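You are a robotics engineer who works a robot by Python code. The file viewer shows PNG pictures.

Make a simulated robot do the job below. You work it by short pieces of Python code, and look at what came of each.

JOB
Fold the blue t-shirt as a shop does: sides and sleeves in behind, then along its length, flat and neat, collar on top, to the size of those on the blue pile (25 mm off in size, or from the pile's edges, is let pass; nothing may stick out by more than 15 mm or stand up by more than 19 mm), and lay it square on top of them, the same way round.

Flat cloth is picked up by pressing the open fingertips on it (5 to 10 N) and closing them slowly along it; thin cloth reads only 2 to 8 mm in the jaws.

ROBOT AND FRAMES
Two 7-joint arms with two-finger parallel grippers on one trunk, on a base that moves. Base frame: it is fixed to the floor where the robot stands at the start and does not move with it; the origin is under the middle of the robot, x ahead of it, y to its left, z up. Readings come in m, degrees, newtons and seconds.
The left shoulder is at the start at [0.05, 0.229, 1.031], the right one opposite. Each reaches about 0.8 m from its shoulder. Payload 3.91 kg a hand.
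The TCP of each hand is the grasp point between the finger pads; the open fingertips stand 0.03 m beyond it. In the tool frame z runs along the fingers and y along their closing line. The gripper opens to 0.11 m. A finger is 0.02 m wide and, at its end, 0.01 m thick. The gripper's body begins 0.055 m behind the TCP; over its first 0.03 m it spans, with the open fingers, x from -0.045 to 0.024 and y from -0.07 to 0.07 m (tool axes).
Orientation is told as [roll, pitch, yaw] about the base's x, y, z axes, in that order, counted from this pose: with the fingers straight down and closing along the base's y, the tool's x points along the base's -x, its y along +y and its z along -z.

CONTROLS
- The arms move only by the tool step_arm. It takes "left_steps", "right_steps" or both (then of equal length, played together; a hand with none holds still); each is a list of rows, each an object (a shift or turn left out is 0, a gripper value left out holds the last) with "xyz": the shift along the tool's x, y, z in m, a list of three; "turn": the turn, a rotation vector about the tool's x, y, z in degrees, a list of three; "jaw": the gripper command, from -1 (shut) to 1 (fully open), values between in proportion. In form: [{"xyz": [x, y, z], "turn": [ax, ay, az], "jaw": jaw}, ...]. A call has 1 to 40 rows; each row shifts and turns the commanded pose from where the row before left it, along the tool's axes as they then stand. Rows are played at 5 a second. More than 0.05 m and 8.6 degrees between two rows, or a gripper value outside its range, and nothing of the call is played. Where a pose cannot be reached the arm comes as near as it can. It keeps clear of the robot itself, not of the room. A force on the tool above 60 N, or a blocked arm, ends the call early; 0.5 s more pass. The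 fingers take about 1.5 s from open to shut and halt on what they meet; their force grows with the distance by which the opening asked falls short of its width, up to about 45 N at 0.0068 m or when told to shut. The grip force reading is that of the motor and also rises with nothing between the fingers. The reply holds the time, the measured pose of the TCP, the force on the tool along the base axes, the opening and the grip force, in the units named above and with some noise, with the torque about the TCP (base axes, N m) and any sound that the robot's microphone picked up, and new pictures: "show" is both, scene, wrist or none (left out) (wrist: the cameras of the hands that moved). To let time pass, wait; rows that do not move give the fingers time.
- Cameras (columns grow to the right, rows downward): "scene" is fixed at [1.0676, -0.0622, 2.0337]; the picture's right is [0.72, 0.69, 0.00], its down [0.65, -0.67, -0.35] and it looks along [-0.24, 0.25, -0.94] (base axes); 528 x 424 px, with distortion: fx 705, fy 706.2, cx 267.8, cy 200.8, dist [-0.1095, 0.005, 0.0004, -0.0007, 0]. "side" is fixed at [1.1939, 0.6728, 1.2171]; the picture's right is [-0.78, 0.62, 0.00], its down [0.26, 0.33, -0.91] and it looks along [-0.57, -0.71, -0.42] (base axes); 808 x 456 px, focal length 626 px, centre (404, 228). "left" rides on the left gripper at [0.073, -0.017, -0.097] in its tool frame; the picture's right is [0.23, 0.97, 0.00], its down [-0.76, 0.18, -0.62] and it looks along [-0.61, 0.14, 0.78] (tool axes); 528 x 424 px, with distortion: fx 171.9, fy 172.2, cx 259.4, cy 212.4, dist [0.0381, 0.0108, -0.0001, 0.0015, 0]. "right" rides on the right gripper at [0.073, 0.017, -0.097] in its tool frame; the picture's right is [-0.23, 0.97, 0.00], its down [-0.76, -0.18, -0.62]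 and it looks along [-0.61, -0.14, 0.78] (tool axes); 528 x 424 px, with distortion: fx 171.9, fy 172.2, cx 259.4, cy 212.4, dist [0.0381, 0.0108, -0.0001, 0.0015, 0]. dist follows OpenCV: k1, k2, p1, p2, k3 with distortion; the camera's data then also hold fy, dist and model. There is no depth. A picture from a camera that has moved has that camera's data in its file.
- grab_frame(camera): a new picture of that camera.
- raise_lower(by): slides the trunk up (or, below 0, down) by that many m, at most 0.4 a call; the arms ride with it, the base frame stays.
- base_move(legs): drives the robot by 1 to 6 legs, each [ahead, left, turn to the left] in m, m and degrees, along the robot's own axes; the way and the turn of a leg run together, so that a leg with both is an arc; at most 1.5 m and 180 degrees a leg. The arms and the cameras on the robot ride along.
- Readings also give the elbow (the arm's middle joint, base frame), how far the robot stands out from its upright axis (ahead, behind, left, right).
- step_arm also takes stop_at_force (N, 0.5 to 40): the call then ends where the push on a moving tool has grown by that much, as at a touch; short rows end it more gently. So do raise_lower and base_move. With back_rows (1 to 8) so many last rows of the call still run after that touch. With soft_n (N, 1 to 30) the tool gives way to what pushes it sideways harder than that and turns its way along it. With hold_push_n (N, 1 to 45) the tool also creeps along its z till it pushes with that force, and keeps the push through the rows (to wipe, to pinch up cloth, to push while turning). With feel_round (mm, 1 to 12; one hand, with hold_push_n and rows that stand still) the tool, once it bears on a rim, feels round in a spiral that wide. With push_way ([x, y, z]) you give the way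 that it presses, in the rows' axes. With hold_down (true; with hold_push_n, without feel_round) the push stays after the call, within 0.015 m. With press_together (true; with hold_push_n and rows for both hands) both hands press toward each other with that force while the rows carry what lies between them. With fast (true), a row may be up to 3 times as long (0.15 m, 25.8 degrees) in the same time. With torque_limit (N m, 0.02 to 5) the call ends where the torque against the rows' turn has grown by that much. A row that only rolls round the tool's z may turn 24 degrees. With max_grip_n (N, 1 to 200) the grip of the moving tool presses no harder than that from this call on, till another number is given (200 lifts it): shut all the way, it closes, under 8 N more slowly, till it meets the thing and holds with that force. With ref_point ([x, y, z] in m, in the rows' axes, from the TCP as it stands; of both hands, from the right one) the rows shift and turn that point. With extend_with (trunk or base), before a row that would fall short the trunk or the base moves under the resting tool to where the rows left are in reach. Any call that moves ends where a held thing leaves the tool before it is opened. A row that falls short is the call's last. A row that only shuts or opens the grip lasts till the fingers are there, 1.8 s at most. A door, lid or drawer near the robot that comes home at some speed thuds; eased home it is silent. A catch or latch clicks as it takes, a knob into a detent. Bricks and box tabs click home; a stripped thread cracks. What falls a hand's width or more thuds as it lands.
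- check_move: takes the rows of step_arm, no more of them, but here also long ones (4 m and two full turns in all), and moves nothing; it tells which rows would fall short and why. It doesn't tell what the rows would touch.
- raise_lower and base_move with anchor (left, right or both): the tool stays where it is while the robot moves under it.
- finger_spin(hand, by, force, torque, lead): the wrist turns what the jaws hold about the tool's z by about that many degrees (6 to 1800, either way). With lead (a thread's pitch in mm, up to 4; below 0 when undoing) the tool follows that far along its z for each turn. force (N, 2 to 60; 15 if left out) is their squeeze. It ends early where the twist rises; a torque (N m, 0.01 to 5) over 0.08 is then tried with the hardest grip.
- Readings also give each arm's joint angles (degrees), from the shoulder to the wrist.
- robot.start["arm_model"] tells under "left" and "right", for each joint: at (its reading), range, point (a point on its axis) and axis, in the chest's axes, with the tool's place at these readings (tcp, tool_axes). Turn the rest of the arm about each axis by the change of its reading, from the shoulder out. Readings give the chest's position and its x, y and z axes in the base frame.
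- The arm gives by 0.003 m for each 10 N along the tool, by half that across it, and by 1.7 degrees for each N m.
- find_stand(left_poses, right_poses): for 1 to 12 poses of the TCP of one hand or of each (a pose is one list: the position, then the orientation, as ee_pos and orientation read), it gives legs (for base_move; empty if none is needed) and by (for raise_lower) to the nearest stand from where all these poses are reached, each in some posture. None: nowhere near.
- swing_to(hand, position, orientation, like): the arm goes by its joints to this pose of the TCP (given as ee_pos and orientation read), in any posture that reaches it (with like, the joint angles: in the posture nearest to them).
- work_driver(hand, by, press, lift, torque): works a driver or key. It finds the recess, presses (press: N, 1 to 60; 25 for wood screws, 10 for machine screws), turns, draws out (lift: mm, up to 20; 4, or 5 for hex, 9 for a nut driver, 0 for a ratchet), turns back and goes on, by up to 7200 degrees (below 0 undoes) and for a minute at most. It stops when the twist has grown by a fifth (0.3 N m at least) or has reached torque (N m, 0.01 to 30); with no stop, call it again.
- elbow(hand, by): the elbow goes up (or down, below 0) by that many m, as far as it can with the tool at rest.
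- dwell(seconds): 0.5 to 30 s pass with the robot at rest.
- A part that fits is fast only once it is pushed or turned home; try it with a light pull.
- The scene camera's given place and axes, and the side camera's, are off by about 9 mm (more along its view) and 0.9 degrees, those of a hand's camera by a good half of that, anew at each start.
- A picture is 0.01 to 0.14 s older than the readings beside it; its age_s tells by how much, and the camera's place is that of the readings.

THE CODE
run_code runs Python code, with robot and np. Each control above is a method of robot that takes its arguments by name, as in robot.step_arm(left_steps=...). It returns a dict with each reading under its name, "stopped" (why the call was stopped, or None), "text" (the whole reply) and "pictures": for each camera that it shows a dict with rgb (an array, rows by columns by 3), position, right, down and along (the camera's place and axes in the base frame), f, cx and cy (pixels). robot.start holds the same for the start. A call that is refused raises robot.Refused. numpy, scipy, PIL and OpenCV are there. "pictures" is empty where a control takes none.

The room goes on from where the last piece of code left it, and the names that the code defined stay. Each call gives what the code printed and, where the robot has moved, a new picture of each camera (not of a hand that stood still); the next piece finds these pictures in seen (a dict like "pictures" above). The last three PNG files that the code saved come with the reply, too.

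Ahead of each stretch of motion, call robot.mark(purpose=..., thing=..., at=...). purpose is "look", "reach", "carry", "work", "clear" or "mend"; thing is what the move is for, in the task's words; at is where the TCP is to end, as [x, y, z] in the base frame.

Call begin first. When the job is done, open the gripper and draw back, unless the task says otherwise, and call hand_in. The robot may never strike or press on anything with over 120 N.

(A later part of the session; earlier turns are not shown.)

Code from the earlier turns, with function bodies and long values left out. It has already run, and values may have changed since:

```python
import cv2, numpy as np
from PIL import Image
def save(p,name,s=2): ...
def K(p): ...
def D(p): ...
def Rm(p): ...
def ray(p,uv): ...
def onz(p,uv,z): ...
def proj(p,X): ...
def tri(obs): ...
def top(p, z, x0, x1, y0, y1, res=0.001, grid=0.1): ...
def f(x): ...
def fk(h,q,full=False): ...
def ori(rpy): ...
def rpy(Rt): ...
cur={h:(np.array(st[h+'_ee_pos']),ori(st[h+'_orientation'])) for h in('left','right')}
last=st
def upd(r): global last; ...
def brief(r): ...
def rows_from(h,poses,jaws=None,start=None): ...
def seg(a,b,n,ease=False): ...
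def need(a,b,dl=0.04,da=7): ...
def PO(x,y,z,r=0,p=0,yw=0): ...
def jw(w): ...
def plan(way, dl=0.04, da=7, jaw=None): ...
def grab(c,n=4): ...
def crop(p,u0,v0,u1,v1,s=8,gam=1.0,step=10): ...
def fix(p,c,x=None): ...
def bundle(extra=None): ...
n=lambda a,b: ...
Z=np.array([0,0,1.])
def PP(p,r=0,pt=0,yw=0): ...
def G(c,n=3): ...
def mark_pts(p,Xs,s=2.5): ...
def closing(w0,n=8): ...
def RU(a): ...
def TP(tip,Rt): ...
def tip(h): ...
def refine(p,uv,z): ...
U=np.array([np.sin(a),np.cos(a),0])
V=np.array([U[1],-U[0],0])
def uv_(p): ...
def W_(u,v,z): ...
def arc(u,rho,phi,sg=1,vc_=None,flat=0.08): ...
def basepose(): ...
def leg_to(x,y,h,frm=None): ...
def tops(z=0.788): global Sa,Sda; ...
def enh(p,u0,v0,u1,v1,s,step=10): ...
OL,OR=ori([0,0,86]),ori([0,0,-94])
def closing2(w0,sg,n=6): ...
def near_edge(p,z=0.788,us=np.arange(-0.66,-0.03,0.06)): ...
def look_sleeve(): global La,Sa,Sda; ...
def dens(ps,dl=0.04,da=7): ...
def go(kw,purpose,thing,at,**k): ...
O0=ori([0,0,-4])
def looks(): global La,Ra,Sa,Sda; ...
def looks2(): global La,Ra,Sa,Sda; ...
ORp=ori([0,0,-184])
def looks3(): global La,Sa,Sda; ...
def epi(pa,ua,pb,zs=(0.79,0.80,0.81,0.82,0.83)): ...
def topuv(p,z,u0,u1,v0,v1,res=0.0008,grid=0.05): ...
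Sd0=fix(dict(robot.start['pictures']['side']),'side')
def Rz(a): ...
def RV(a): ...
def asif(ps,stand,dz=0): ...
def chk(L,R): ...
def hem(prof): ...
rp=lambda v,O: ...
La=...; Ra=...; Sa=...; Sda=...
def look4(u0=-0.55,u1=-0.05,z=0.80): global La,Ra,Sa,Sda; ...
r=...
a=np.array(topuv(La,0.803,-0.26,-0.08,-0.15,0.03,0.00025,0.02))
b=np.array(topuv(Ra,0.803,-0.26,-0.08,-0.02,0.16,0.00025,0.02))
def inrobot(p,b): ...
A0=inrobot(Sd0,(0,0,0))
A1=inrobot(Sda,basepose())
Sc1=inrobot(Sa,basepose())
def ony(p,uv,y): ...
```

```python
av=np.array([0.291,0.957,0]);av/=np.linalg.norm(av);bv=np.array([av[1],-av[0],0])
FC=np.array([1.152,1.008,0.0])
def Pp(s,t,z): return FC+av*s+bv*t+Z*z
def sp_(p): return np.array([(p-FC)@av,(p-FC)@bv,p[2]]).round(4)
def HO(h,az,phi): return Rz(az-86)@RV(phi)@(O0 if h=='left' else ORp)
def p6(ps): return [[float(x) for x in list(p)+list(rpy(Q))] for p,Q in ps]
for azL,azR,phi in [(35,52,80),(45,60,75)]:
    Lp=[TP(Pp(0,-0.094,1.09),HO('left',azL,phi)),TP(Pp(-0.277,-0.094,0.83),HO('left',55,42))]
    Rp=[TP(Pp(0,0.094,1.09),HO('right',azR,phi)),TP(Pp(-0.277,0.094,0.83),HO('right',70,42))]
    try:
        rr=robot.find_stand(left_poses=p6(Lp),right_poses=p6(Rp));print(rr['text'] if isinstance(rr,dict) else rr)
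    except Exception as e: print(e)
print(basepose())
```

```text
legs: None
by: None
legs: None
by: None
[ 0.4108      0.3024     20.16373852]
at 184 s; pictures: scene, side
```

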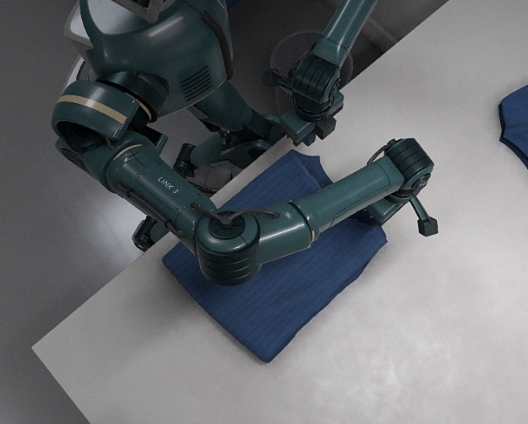

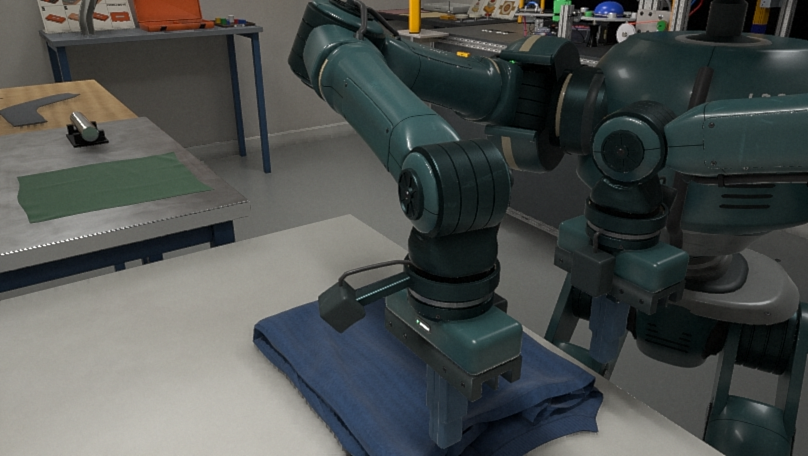

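```python
def carry_pose(F,p,Q):
    b=basepose();Rr=Rz(F[2]-b[2]);return (Rr@(p-np.array([b[0],b[1],0]))+np.array([F[0],F[1],0]),Rr@Q)
def chain(F,azL,azR,phi,show=True):
    out={}
    for h,v,t,az,azE in (('left',-0.094,-0.094,azL,55),('right',0.091,0.091,azR,70)):
        a=[TP(W_(-0.17,v,0.80),HO(h,86,-5)),TP(W_(-0.19,v,0.79),HO(h,86,-18)),TP(W_(-0.20,v,0.95),HO(h,86,-5)),TP(W_(-0.19,v+0.02,1.125),HO(h,86,10))]
        b=[TP(Pp(-0.15,t-0.08,1.13),HO(h,(az+118)/2-15,50)),TP(Pp(0.01,t,1.12),HO(h,az,phi)),TP(Pp(0.01,t,1.08),HO(h,az,phi)),TP(Pp(-0.13,t,0.97),HO(h,(az+azE)/2,(phi+42)/2)),TP(Pp(-0.277,t,0.83),HO(h,azE,42))]
        out[h]=a+asif(b,F)
    return out
F=(0.525,0.495,52)
for azL,azR,phi in [(35,52,80),(45,60,75),(50,65,70)]:
    o=chain(F,azL,azR,phi);print(azL,azR,phi,chk(o['left'],o['right']))
```

```text
35 52 80 left hand would fall short: row 5, 6, 7, 8, 9 (row 5: joint 7 at its end (1 is at the shoulder); short by 0.092 m and 26.0 degrees; another posture of the arm reaches the last pose; with extend_with the robot looks for a place from which the rows are in reach)
45 60 75 left hand would fall short: row 5, 6, 7, 8, 9 (row 5: joint 7 at its end (1 is at the shoulder); short by 0.09 m and 23.0 degrees; another posture of the arm reaches the last pose; with extend_with the robot looks for a place from which the rows are in reach)
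50 65 70 left hand would fall short: row 5, 6, 7, 8, 9 (row 5: joint 7 at its end (1 is at the shoulder); short by 0.088 m and 23.0 degrees; another posture of the arm reaches the last pose; with extend_with the robot looks for a place from which the rows are in reach)
at 184 s; pictures: scene, side
```

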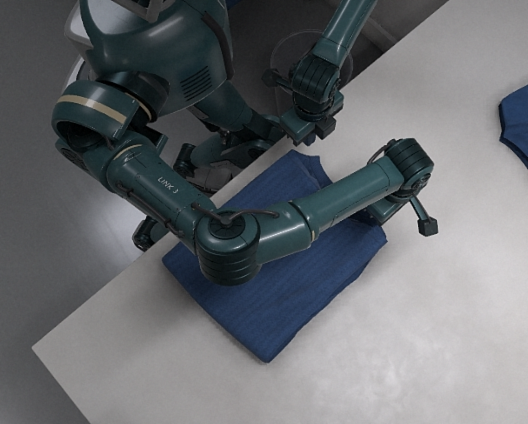

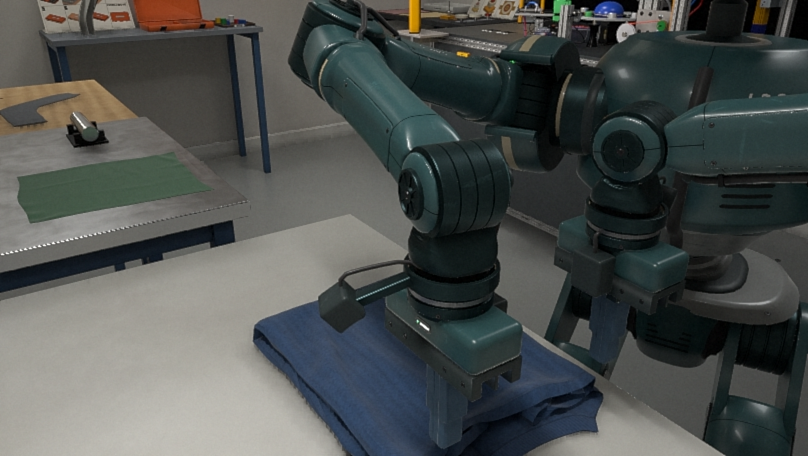

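```python
def HO(h,az,phi): return Rz(az-86)@RV(phi)@ORp
def chain(F,azL,azR,phi,azEL=55):
    out={}
    for h,v,t,az,azE in (('left',-0.094,-0.094,azL,azEL),('right',0.091,0.091,azR,70)):
        a=[TP(W_(-0.14,v,0.856),OL if h=='left' else ORp),TP(W_(-0.165,v,0.83),HO(h,86,-5)),TP(W_(-0.17,v,0.79),HO(h,86,-5)),TP(W_(-0.19,v,0.79),HO(h,86,-18)),TP(W_(-0.20,v,0.95),HO(h,86,-5)),TP(W_(-0.19,v+0.02,1.125),HO(h,86,10))]
        b=[TP(Pp(-0.15,t-0.08,1.13),HO(h,(az+118)/2-15,50)),TP(Pp(0.01,t,1.12),HO(h,az,phi)),TP(Pp(0.01,t,1.08),HO(h,az,phi)),TP(Pp(-0.13,t,0.97),HO(h,(az+azE)/2,(phi+42)/2)),TP(Pp(-0.277,t,0.83),HO(h,azE,42))]
        out[h]=a+asif(b,F)
    return out
for azL,azR,phi,e in [(35,52,80,55),(45,60,75,65),(50,65,70,73),(55,70,80,73)]:
    o=chain(F,azL,azR,phi,e);print(azL,azR,phi,chk(o['left'],o['right']))
```

```text
35 52 80 every row is in reach
45 60 75 left hand would fall short: row 11 (row 11: joint 2 at its end (1 is at the shoulder); short by 0.034 m and 3.0 degrees; no clear posture reaches the last pose from here; it does with the base 0.0 m ahead and -0.1 to the left; it does with the tool turned by [-1.0, -13.0, -7.0] degrees about the base axes; with extend_with the robot looks for a place from which the rows are in reach)
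50 65 70 left hand would fall short: row 8, 11 (row 8: joint 2 at its end (1 is at the shoulder); short by 0.012 m and 2.0 degrees; no clear posture reaches the last pose from here; it does with the base 0.0 m ahead and -0.1 to the left; it does with the tool turned by [-8.0, -7.0, -10.0] degrees about the base axes; with extend_with the robot looks for a place from which the rows are in reach)
55 70 80 left hand would fall short: row 11 (row 11: joint 2 at its end (1 is at the shoulder); short by 0.13 m and 15.0 degrees; no clear posture reaches the last pose from here; it does with the base 0.0 m ahead and -0.1 to the left; it does with the tool turned by [-8.0, -7.0, -10.0] degrees about the base axes; with extend_with the robot looks for a place from which the rows are in reach)
at 184 s; pictures: scene, side
```

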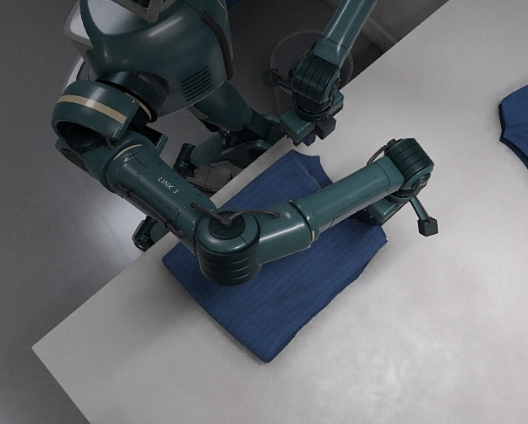

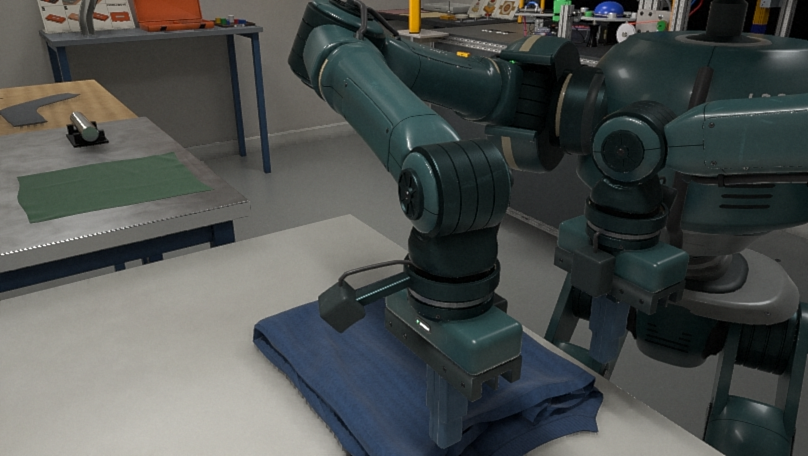

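```python
def chain2(F,azL,azR,phi,azEL,azER=73,sw=True):
    out={}
    for h,v,t,az,azE in (('left',-0.094,-0.094,azL,azEL),('right',0.091,0.091,azR,azER)):
        a=[TP(W_(-0.14,v,0.856),OL if h=='left' else ORp),TP(W_(-0.165,v,0.83),HO(h,86,-5)),TP(W_(-0.19,v,0.79),HO(h,86,-18)),TP(W_(-0.19,v+0.02,1.125),HO(h,86,10))]
        b=[TP(Pp(-0.15,t-0.08,1.13),HO(h,(az+118)/2-15,50)),TP(Pp(0.015,t,1.12),HO(h,az,phi)),TP(Pp(0.015,t,1.08),HO(h,az,phi)),TP(Pp(-0.13,t,0.97),HO(h,(az+azE)/2,(phi+42)/2)),TP(Pp(-0.277,t,0.83),HO(h,azE,42))]
        if sw: b+=[TP(Pp(-0.25,t,0.85),HO(h,73,5)),TP(Pp(-0.39,t,0.84),HO(h,73,0))]
        out[h]=a+asif(b,F)
    return out
import re
for F in [(0.545,0.505,44),(0.555,0.51,40),(0.535,0.505,48)]:
    for azL,azR,phi,e in [(42,55,80,62),(50,60,80,70)]:
        o=chain2(F,azL,azR,phi,e);t=chk(o['left'],o['right'])
        print(F,azL,azR,phi,e,'|',' / '.join(x[:150] for x in t.split('\n')))
```

```text
(0.545, 0.505, 44) 42 55 80 62 | every row is in reach
(0.545, 0.505, 44) 50 60 80 70 | every row is in reach
(0.555, 0.51, 40) 42 55 80 62 | every row is in reach
(0.555, 0.51, 40) 50 60 80 70 | every row is in reach
(0.535, 0.505, 48) 42 55 80 62 | every row is in reach
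(0.535, 0.505, 48) 50 60 80 70 | every row is in reach
at 184 s; pictures: scene, side
```

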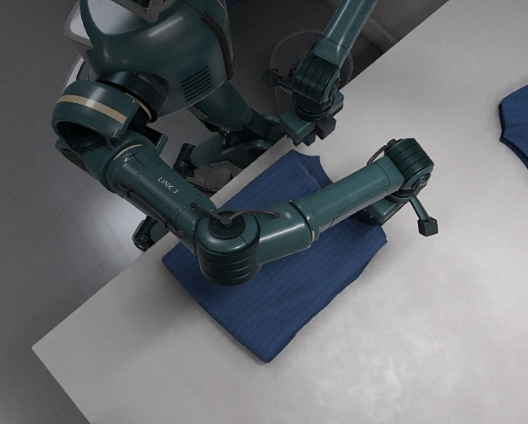

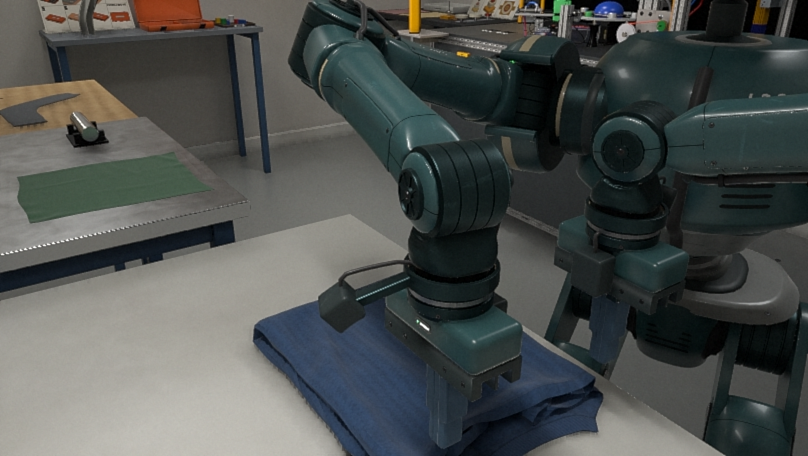

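```python
def pinchpose(Iu,v,Iz,w,th):
    e=np.cos(np.radians(th))*U-np.sin(np.radians(th))*Z
    return TP(W_(Iu,v,Iz)+e*w/2,RV(-th)@ORp)
vL,vR=-0.095,0.092;w0=0.055;th0=5.3;IuL=IuR=-0.198
n=10;L=[];R=[]
pL=pinchpose(IuL,vL,0.845,w0,th0);pR=pinchpose(IuR,vR,0.84,w0,th0)
for i in range(1,n+1):
    f=i/n
    L.append((cur['left'][0]*(1-f)+pL[0]*f,RV(-th0*f)@Rz(180*f)@O0))
    R.append((cur['right'][0]*(1-f)+pR[0]*f,RV(-th0*f)@ORp))
# pure-roll rows first, the small lean comes with the descent
L=[(p,Rz(180*(i+1)/n)@O0) for i,(p,Q) in enumerate(L)]
L+=[pinchpose(IuL,vL,0.83,w0,th0),pinchpose(IuL,vL,0.818,w0,th0)];R+=[pinchpose(IuR,vR,0.828,w0,th0),pinchpose(IuR,vR,0.818,w0,th0)]
J=[jw(w0)]+[None]*11
kw={'left_steps':rows_from('left',L,J),'right_steps':rows_from('right',R,J)}
for row in kw['left_steps'][:n]: row['turn']=[0.0,0.0,row['turn'][2]]
r=go(kw,'reach','folded blue t-shirt',L[-1][0])
if r:
    Ra=G('right',8);Sda=G('side',8);La=G('left',8)
    Image.fromarray(np.hstack([np.array(crop(La,180,100,340,250,4,0.5,20)),np.array(crop(Ra,180,100,340,250,4,0.45,20))])).save('a.png');crop(Sda,400,320,640,456,5,0.55,20).save('b.png')
    print(uv_(tip('left')),uv_(tip('right')))
```

```text
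Traceback (most recent call last):
  File "code97", line 17, in <module>
    r=go(kw,'reach','folded blue t-shirt',L[-1][0])
  File "code38", line 12, in go
    r=upd(robot.step_arm(**kw,**k));brief(r);return r
          ~~~~~~~~~~~~~~^^^^^^^^^^
Refused: row 1 steps farther than a row can; nothing moved
at 184 s; pictures: scene, side
```

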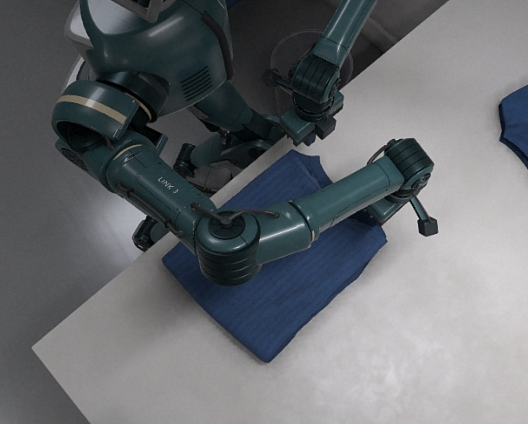

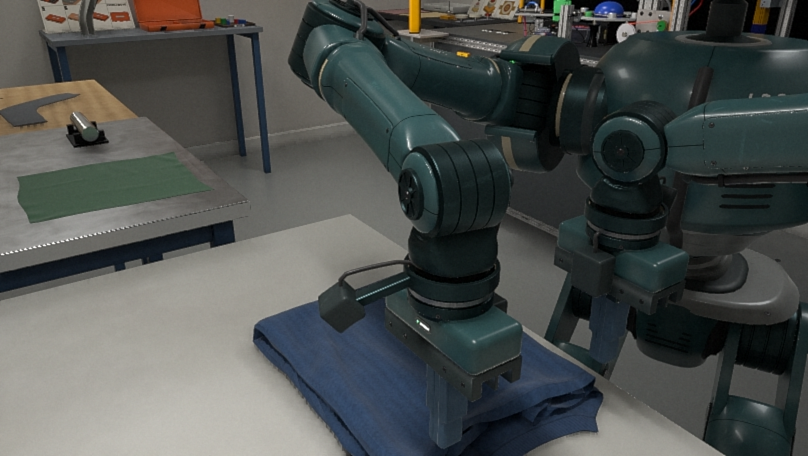

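```python
kw={'left_steps':rows_from('left',L,J),'right_steps':rows_from('right',R,J)}
r=go(kw,'reach','folded blue t-shirt',L[-1][0],fast=True)
if r:
    Ra=G('right',8);Sda=G('side',8);La=G('left',8)
    Image.fromarray(np.hstack([np.array(crop(La,180,100,340,250,4,0.5,20)),np.array(crop(Ra,180,100,340,250,4,0.45,20))])).save('a.png');crop(Sda,400,320,640,456,5,0.55,20).save('b.png')
    print(uv_(tip('left')),uv_(tip('right')))
```

```text
stopped None t 187.2 base [0.4101, 0.3044, 20.2] chest [0.4107, 0.3026, 1.0295]
  left [0.7208, 0.359, 0.8448] [5.2, 0.1, 176.0] F [-0.2, -0.1, 0.2] w 0.0545 gf 0.1 q [131.0, -3.4, -124.1, 111.2, -50.2, 43.9, 60.8]
  right [0.9084, 0.3458, 0.8453] [5.2, 0.3, 175.9] F [0.2, 0.3, 0.0] w 0.0554 gf 0.0 q [109.8, 26.4, -116.7, 91.9, -73.1, 77.8, 83.2]
[-0.1705 -0.0952  0.8149] [-0.1706  0.0929  0.8154]
at 187 s; pictures: scene, right, left, side, a.png, b.png
```

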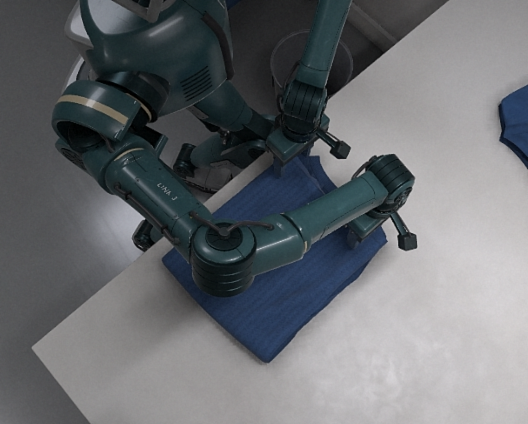

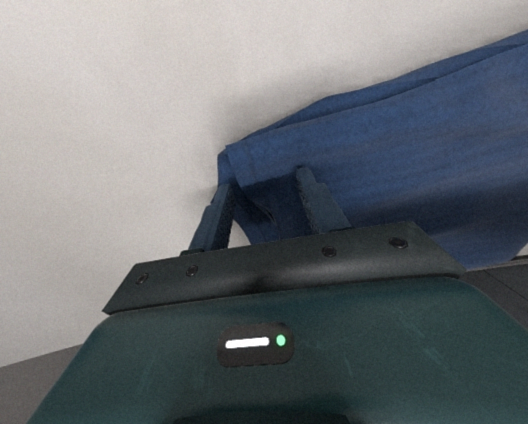

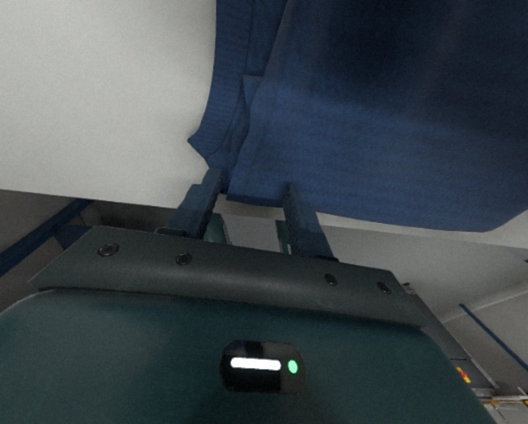

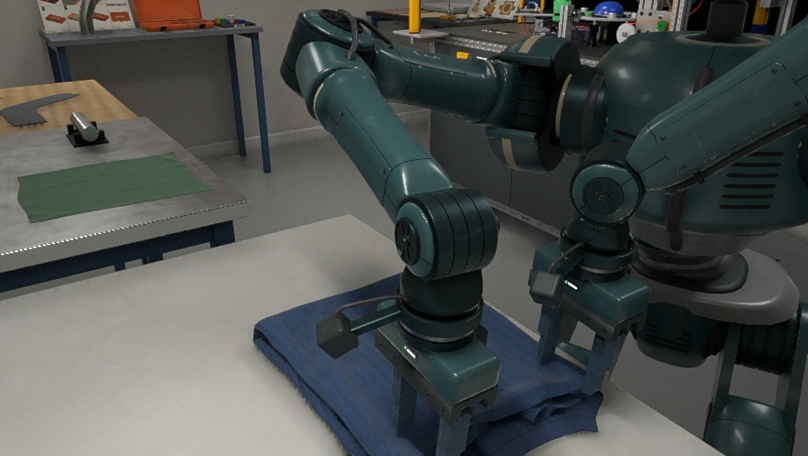

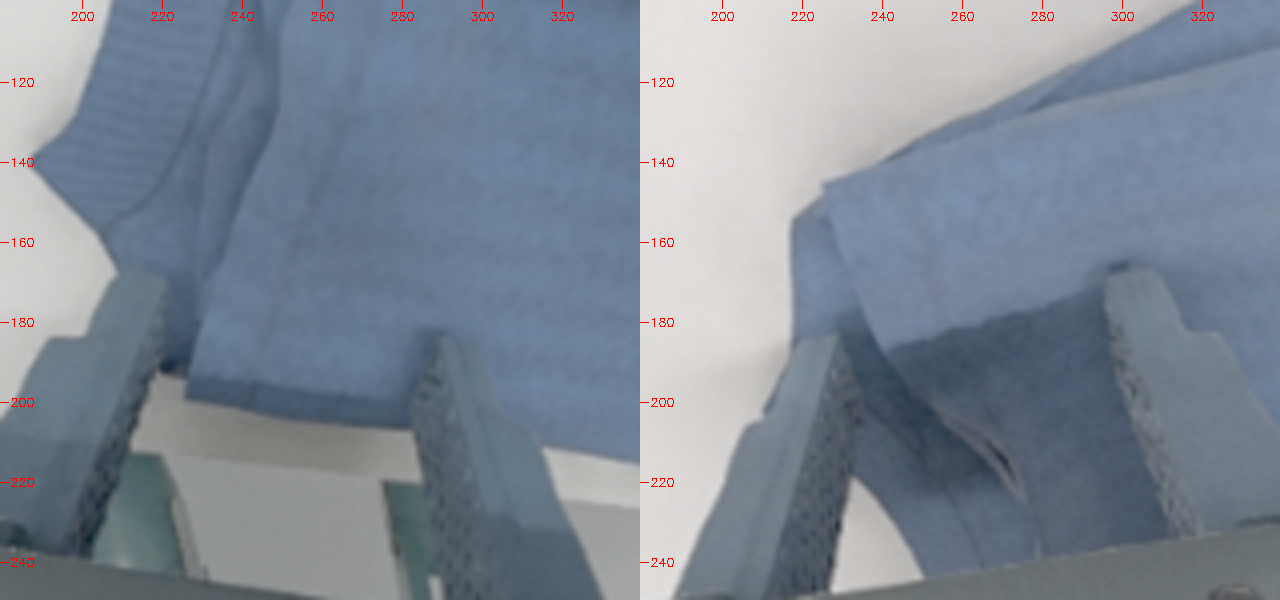

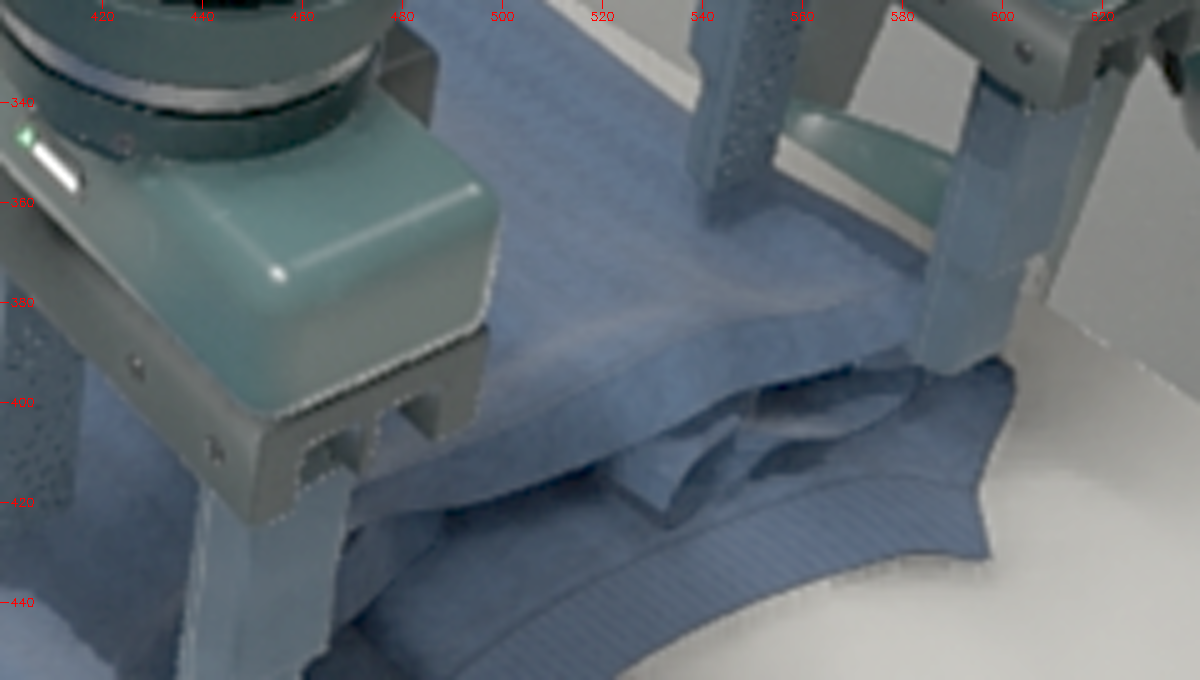

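```python
def foot(h,w):
    T=tip(h);Q=cur[h][1];out=[]
    for sg in(1,-1):
        out.append([T+Q[:,1]*sg*(w/2+a)+Q[:,0]*b for a,b in[(0,-.01),(0,.01),(.01,.01),(.01,-.01)]])
    return out
ims=[]
for h,p,vr,w in(('left',La,(-0.15,-0.03),0.0545),('right',Ra,(0.03,0.15),0.0554)):
    u0,u1,res=-0.23,-0.09,0.0002
    im=np.array(topuv(p,0.785,u0,u1,vr[0],vr[1],res,0.02))
    for f in foot(h,w):
        q=np.array([[(u1-uv_(x)[0])/res,(vr[1]-uv_(x)[1])/res] for x in f]).astype(np.int32);cv2.polylines(im,[q],True,(255,0,0),1)
    ims.append(im[:600,:700])
Image.fromarray(np.hstack(ims)).save('a.png')
print('L outer pad corner',uv_(onz(La,(221,169),0.8125)),'inner',uv_(onz(La,(289,183),0.8175)))
print('R outer pad corner',uv_(onz(Ra,(229,183),0.813)),'inner',uv_(onz(Ra,(295.5,168),0.818)))
print('hem edge L',uv_(onz(La,(232,170),0.805)),'R',uv_(onz(Ra,(235,175),0.808)))
```

```text
L outer pad corner [-0.1387 -0.084   0.8125] inner [-0.1936 -0.0837  0.8175]
R outer pad corner [-0.1452  0.1017  0.813 ] inner [-0.2006  0.1021  0.818 ]
hem edge L [-0.1472 -0.0869  0.805 ] R [-0.1515  0.105   0.808 ]
at 187 s; pictures: a.png
```

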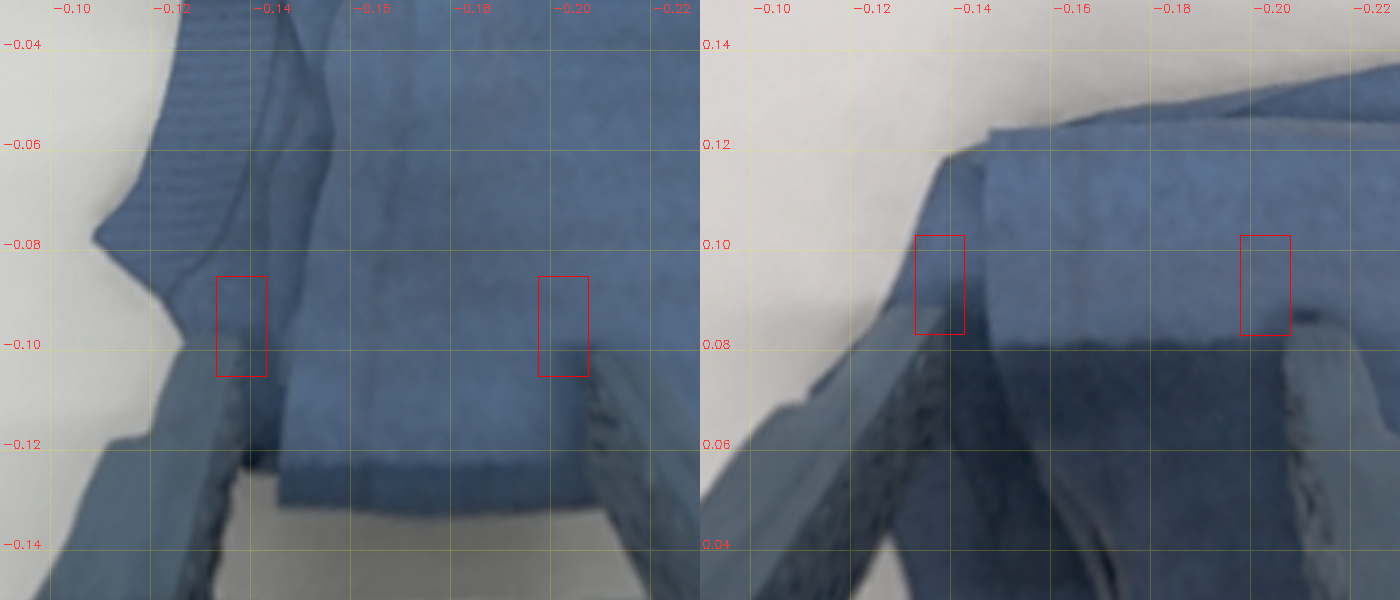

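```python
r0=upd(robot.dwell(seconds=0.5)) if False else last
M0={h:np.array(r0[h+'_moment']) for h in('left','right')};F0={h:np.array(r0[h+'_wrist_force']) for h in('left','right')}
IuL=-0.1985
L=[pinchpose(IuL,vL,z,w0,th0) for z in (0.808,0.80,0.795)];R=[pinchpose(IuR,vR,z,w0,th0) for z in (0.809,0.802,0.797)]
r=go({'left_steps':rows_from('left',L),'right_steps':rows_from('right',R)},'reach','folded blue t-shirt',L[-1][0],stop_at_force=9)
def split(r):
    for h in('left','right'):
        Fv=np.array(r[h+'_wrist_force'])-F0[h];M=np.array(r[h+'_moment'])-M0[h]
        d=tip(h)-cur[h][0];Mt=M-np.cross(d,Fv)
        w=r[h+'_grip_width'];Q=cur[h][1];e=Q[:,1]*np.sign(Q[:,1]@U)
        I=tip(h)-e*w/2;O=tip(h)+e*(w/2+0.01)
        print(h,'F',Fv.round(1),'Mt.V',round(float(Mt@V),3),'centre of pressure along u',round(float(Mt@V/max(Fv[2],0.1)),4),'I',uv_(I),'O',uv_(O))
split(r)
r=upd(robot.step_arm(left_steps=[{}]*6,right_steps=[{}]*6,hold_push_n=8));brief(r);split(r)
```

```text
stopped None t 188.6 base [0.4101, 0.3044, 20.2] chest [0.4105, 0.3025, 1.029]
  left [0.7215, 0.3584, 0.822] [5.2, 0.1, 176.0] F [0.2, 0.1, 1.2] w 0.0545 gf 0.1 q [129.1, -5.7, -126.5, 110.8, -52.1, 40.8, 61.9]
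  right [0.9074, 0.3459, 0.8248] [5.6, 0.0, 175.8] F [-0.1, 0.2, 0.5] w 0.0554 gf 0.1 q [108.6, 25.5, -118.8, 91.6, -73.5, 75.4, 83.4]
left F [0.4 0.2 1. ] Mt.V -0.049 centre of pressure along u -0.0489 I [-0.1982 -0.0945  0.7946] O [-0.1339 -0.0945  0.7887]
right F [-0.3 -0.1  0.5] Mt.V 0.008 centre of pressure along u 0.0157 I [-0.1983  0.0917  0.7976] O [-0.1332  0.0919  0.7913]
stopped None t 189.9 base [0.41, 0.3044, 20.2] chest [0.4101, 0.3026, 1.0293]
  left [0.7213, 0.3583, 0.8178] [5.4, 0.2, 176.1] F [-0.3, 1.0, 7.6] w 0.0545 gf 0.7 q [128.7, -6.0, -127.0, 110.8, -52.5, 40.0, 62.2]
  right [0.9073, 0.346, 0.8192] [5.5, 0.0, 175.9] F [-0.7, 0.0, 8.4] w 0.0554 gf 0.0 q [107.9, 25.4, -118.9, 91.5, -74.0, 74.8, 83.4]
left F [-0.1  1.1  7.4] Mt.V -0.114 centre of pressure along u -0.0154 I [-0.1984 -0.0946  0.7905] O [-0.1342 -0.0947  0.7844]
right F [-0.9 -0.3  8.4] Mt.V 0.062 centre of pressure along u 0.0074 I [-0.1982  0.0916  0.792 ] O [-0.1331  0.0917  0.7857]
at 190 s; pictures: scene, right, left, side
```

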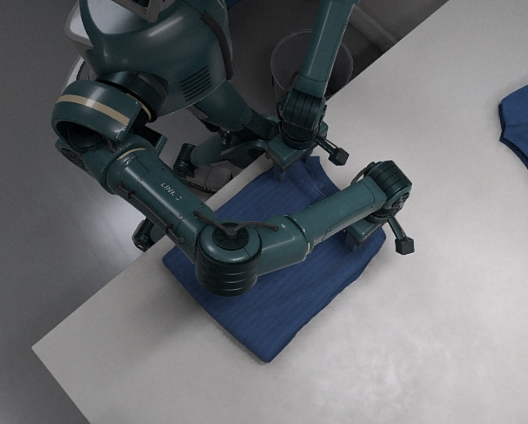

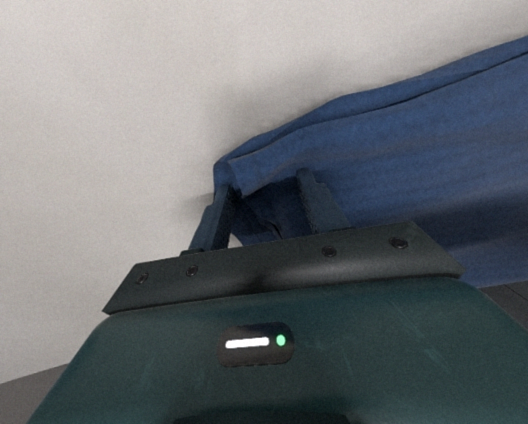

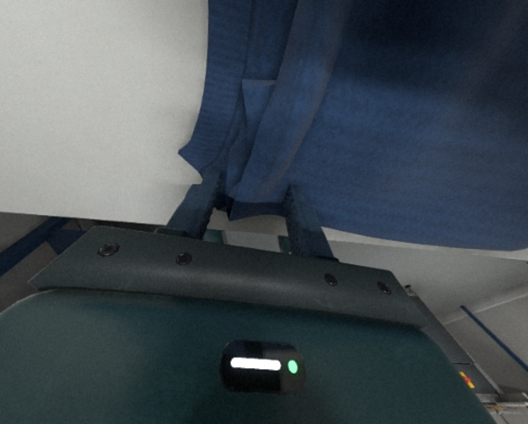

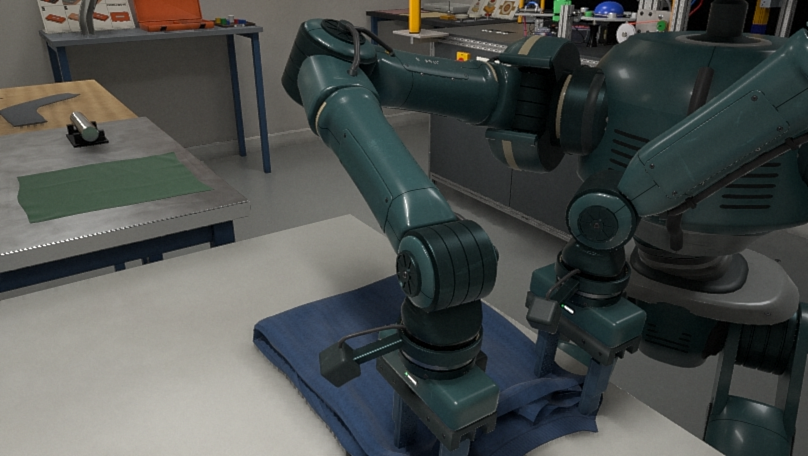

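```python
DH={'left':0.0069,'right':0.0064};I0={'left':(-0.1984,-0.0946,0.7905),'right':(-0.1982,0.0916,0.792)}
def thw(h,w): return min(22,np.degrees(np.arcsin(DH[h]/(w+0.01))))
def closerows(h,ws,wstart,th_start):
    st=pinchpose(*I0[h],wstart,th_start)
    ps=[pinchpose(*I0[h],w,thw(h,w)) for w in ws]
    return rows_from(h,ps,[None if abs(w-wstart)<1e-6 else jw(w) for w in ws],start=st)
ws=[0.055,0.055,0.055,0.0505,0.046,0.0415,0.037,0.0325,0.028]
kw={'left_steps':closerows('left',ws,0.055,5.4),'right_steps':closerows('right',ws,0.055,5.5)}
robot.mark(purpose='reach',thing='folded blue t-shirt',at=[float(v) for v in pinchpose(*I0['left'],0.01,20)[0]])
r=upd(robot.step_arm(**kw,hold_push_n=8));brief(r);split(r)
def lookg():
    global Ra,Sda,La
    Ra=G('right',8);Sda=G('side',8);La=G('left',8)
    Image.fromarray(np.hstack([np.array(crop(La,180,100,340,250,4,0.5,20)),np.array(crop(Ra,180,100,340,250,4,0.45,20))])).save('a.png');crop(Sda,400,320,640,456,5,0.55,20).save('b.png')
lookg()
```

```text
stopped None t 192.2 base [0.41, 0.3044, 20.2] chest [0.4102, 0.3028, 1.0292]
  left [0.7209, 0.3477, 0.8183] [10.4, 0.2, 175.7] F [1.2, 1.5, 7.2] w 0.0274 gf 2.4 q [126.5, -3.9, -126.1, 111.1, -52.6, 37.4, 60.8]
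  right [0.9064, 0.3356, 0.8193] [9.7, -0.1, 176.1] F [-1.0, 1.7, 7.2] w 0.0274 gf 2.1 q [108.3, 24.5, -120.0, 90.8, -73.5, 78.2, 82.9]
left F [1.4 1.6 7. ] Mt.V 0.096 centre of pressure along u 0.0138 I [-0.1979 -0.0944  0.7913] O [-0.1611 -0.0942  0.7845]
right F [-1.2  1.4  7.2] Mt.V 0.013 centre of pressure along u 0.0018 I [-0.1967  0.0915  0.792 ] O [-0.1598  0.0914  0.7857]
at 192 s; pictures: scene, right, left, side, a.png, b.png
```

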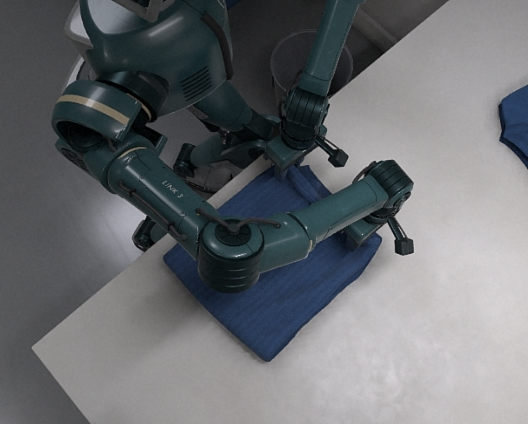

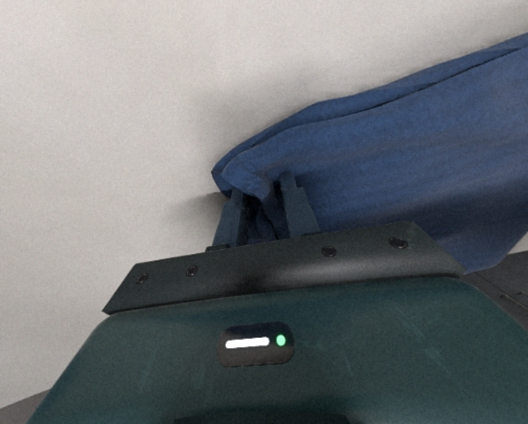

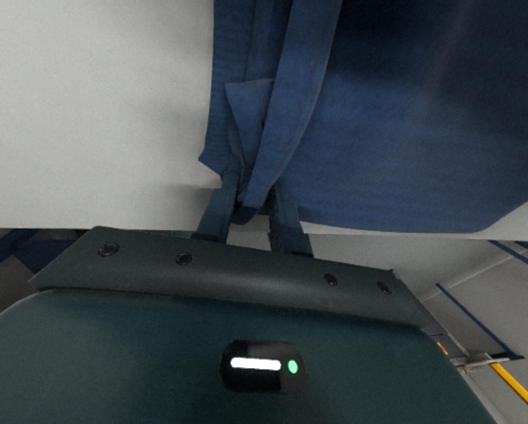

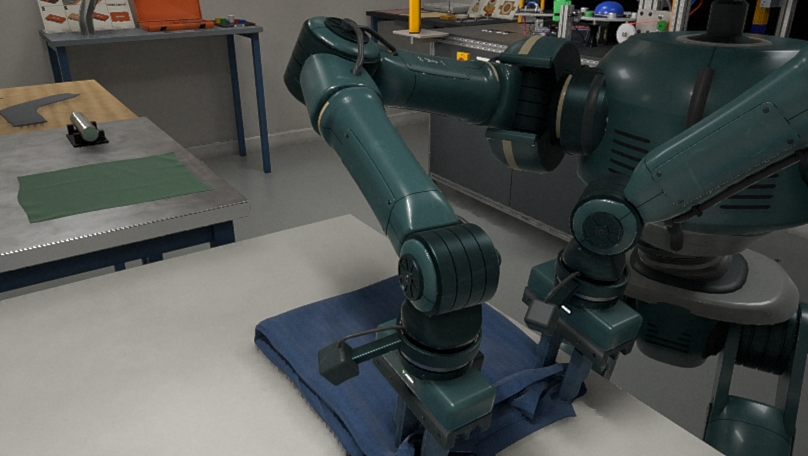

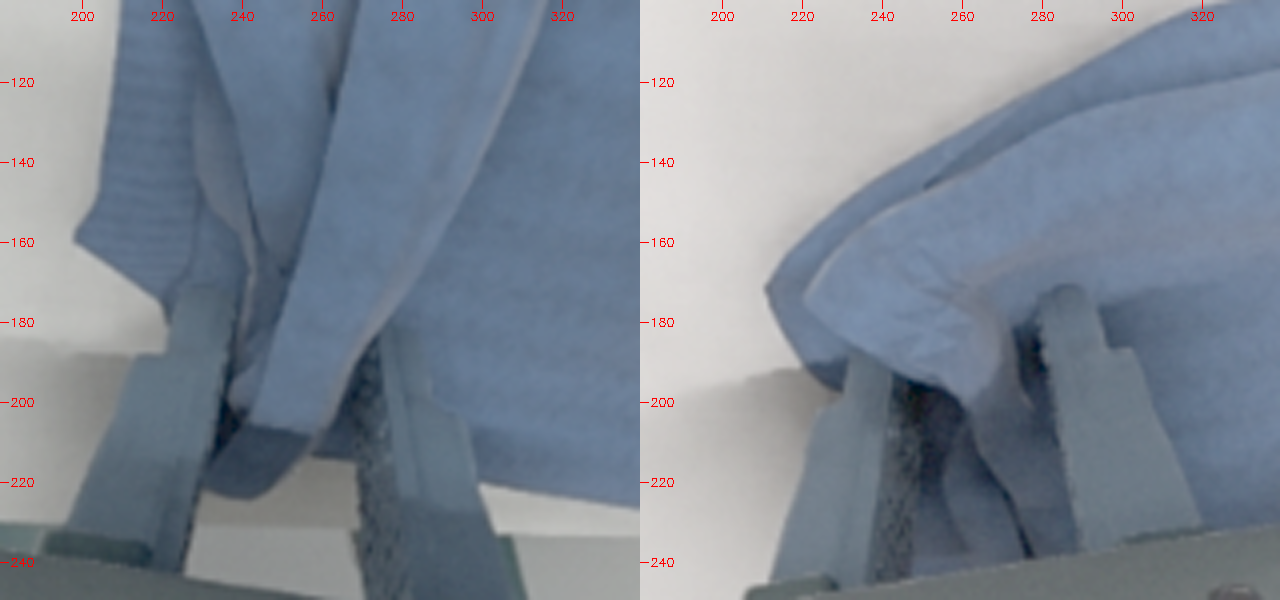

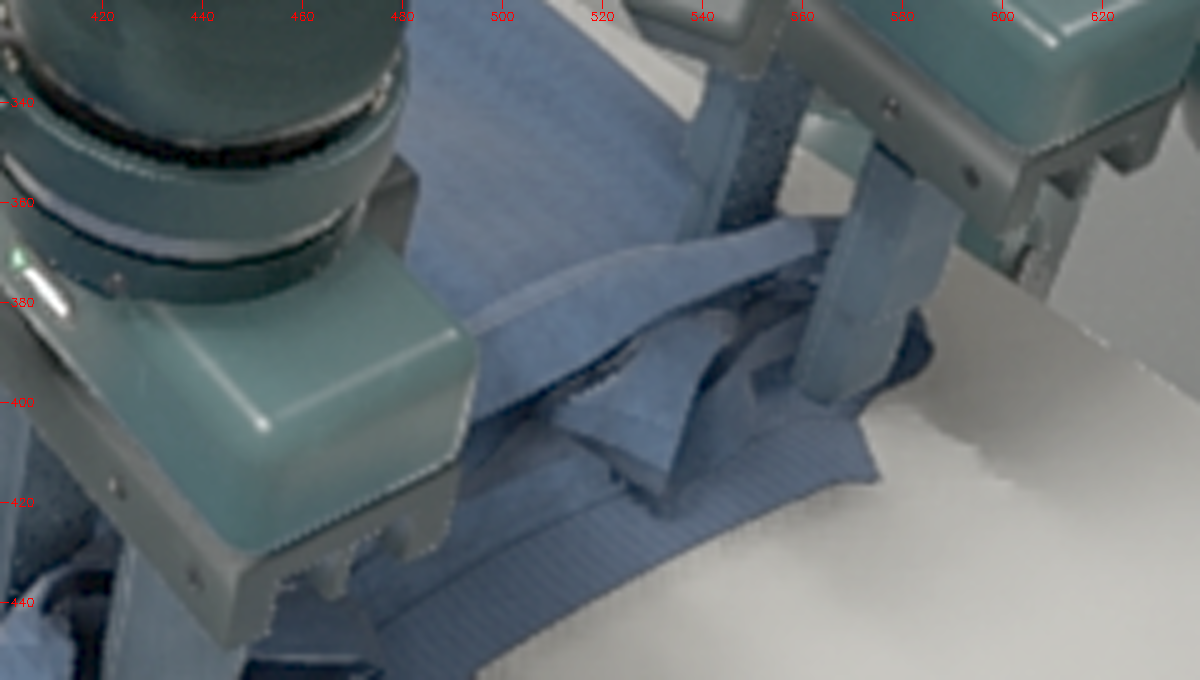

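```python
ws=[0.028,0.024,0.020,0.016,0.012,0.008]
kw={h+'_steps':closerows(h,ws,0.028,thw(h,0.028))+[{'jaw':-1.0}] for h in('left','right')}
r=upd(robot.step_arm(**kw,hold_push_n=8,max_grip_n=45));brief(r);split(r)
lookg()
```

```text
stopped None t 198.6 base [0.4101, 0.3044, 20.2] chest [0.4103, 0.3028, 1.0292]
  left [0.721, 0.3433, 0.8181] [22.0, 0.4, 175.8] F [0.7, 1.7, 7.8] w 0.0088 gf 45.4 q [120.6, 4.0, -125.2, 113.3, -53.2, 31.4, 55.6]
  right [0.9059, 0.3311, 0.8192] [20.5, 0.2, 176.1] F [0.5, 1.9, 8.4] w 0.0085 gf 8.4 q [107.8, 18.0, -122.2, 85.3, -72.1, 86.6, 82.8]
left F [0.9 1.8 7.6] Mt.V 0.046 centre of pressure along u 0.006 I [-0.1987 -0.0939  0.7919] O [-0.1813 -0.0938  0.7849]
right F [0.3 1.6 8.4] Mt.V 0.053 centre of pressure along u 0.0063 I [-0.1972  0.0914  0.7926] O [-0.1798  0.0914  0.7861]
at 199 s; pictures: scene, right, left, side, a.png, b.png
```

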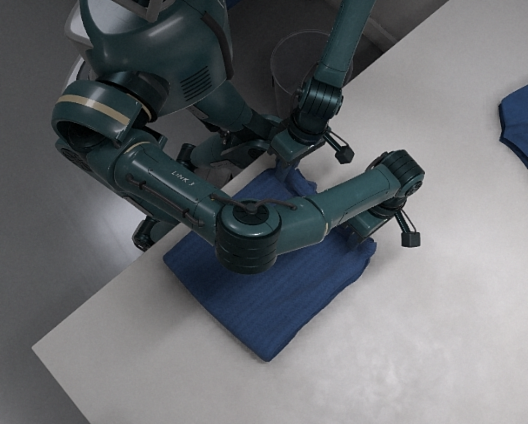

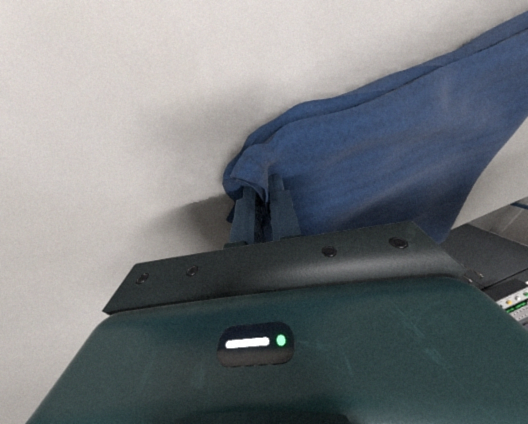

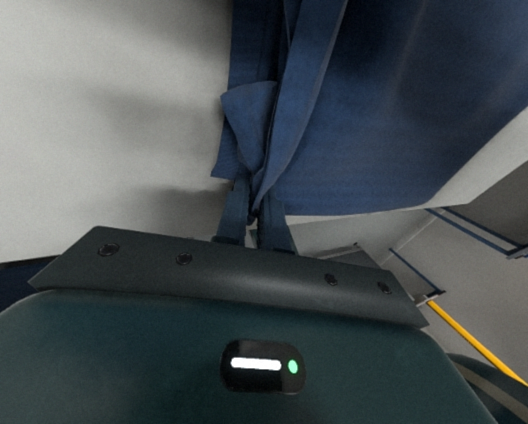

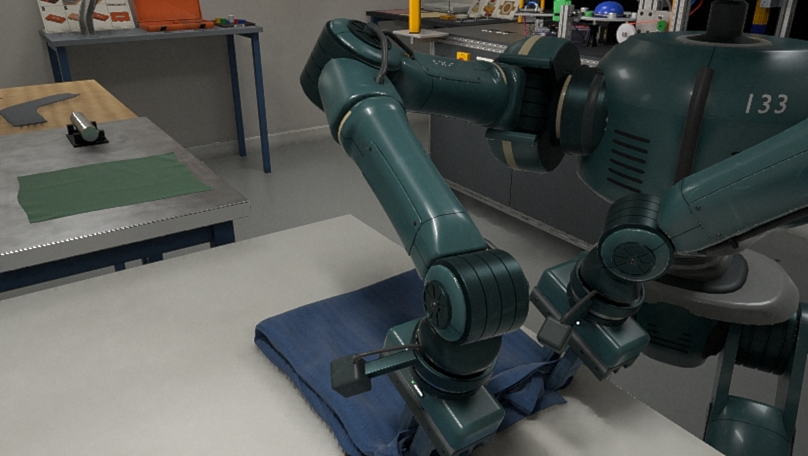

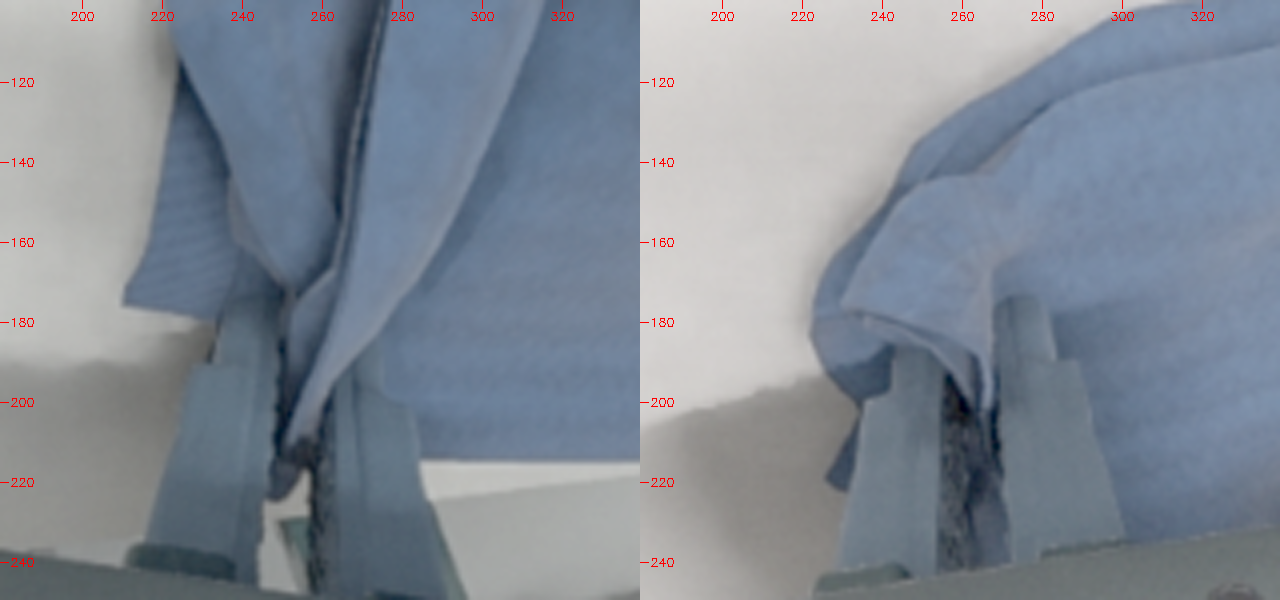

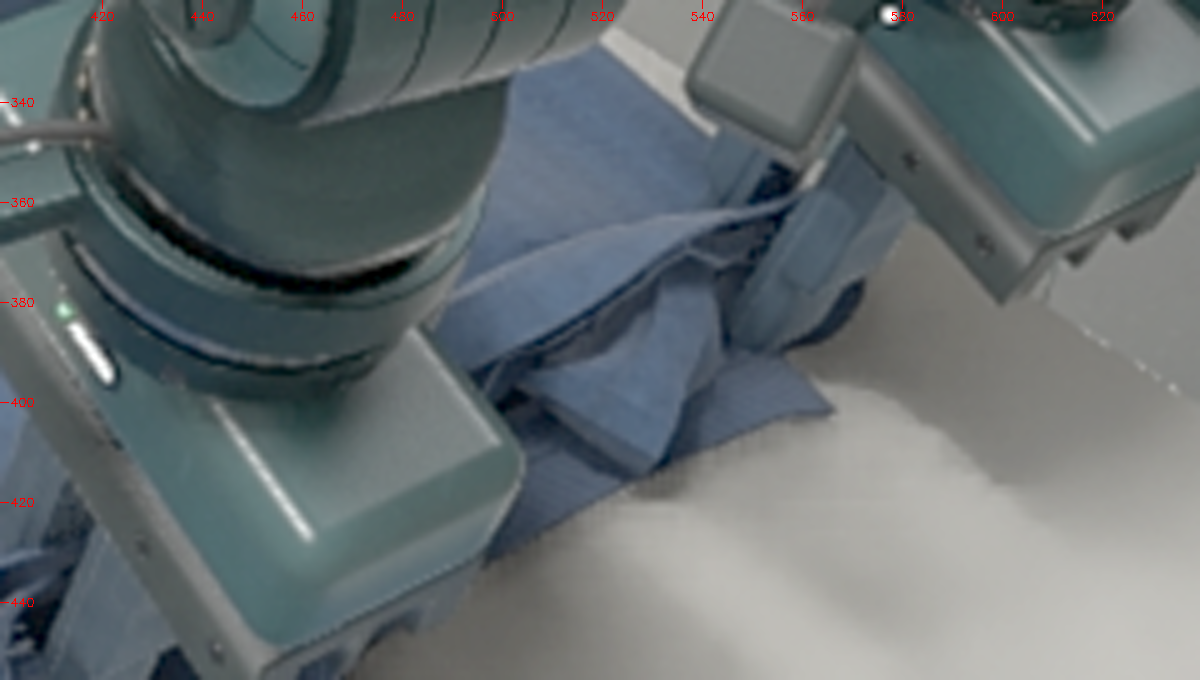

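```python
print(last['text'][:400])
r=upd(robot.step_arm(right_steps=[{'jaw':-1.0},{'jaw':-1.0}],max_grip_n=44));brief(r)
print(uv_(tip('left')),uv_(tip('right')))
```

```text
time: 198.6
left_ee_pos: [0.721, 0.3433, 0.8181]
left_orientation: [22.0, 0.4, 175.8]
left_wrist_force: [0.7, 1.7, 7.8]
left_moment: [0.03, -0.05, -0.02]
left_grip_width: 0.0088
left_finger_force: 45.4
left_joint angles: [120.6, 4.0, -125.2, 113.3, -53.2, 31.4, 55.6]
left_elbow: [0.633, 0.6342, 1.177]
right_ee_pos: [0.9059, 0.3311, 0.8192]
right_orientation: [20.5, 0.2, 176.1]
right_wrist_force: [
stopped None t 199.1 base [0.4101, 0.3044, 20.2] chest [0.4102, 0.3027, 1.0292]
  left [0.721, 0.3433, 0.8181] [22.0, 0.4, 175.8] F [0.7, 1.7, 7.7] w 0.0088 gf 44.9 q [120.6, 4.0, -125.2, 113.3, -53.3, 31.4, 55.6]
  right [0.9059, 0.3311, 0.8192] [20.5, 0.2, 176.1] F [0.3, 1.5, 8.1] w 0.0085 gf 8.8 q [107.8, 18.0, -122.2, 85.2, -72.2, 86.6, 82.8]
[-0.1946 -0.0939  0.7903] [-0.1932  0.0914  0.7911]
at 199 s; pictures: scene, side
```

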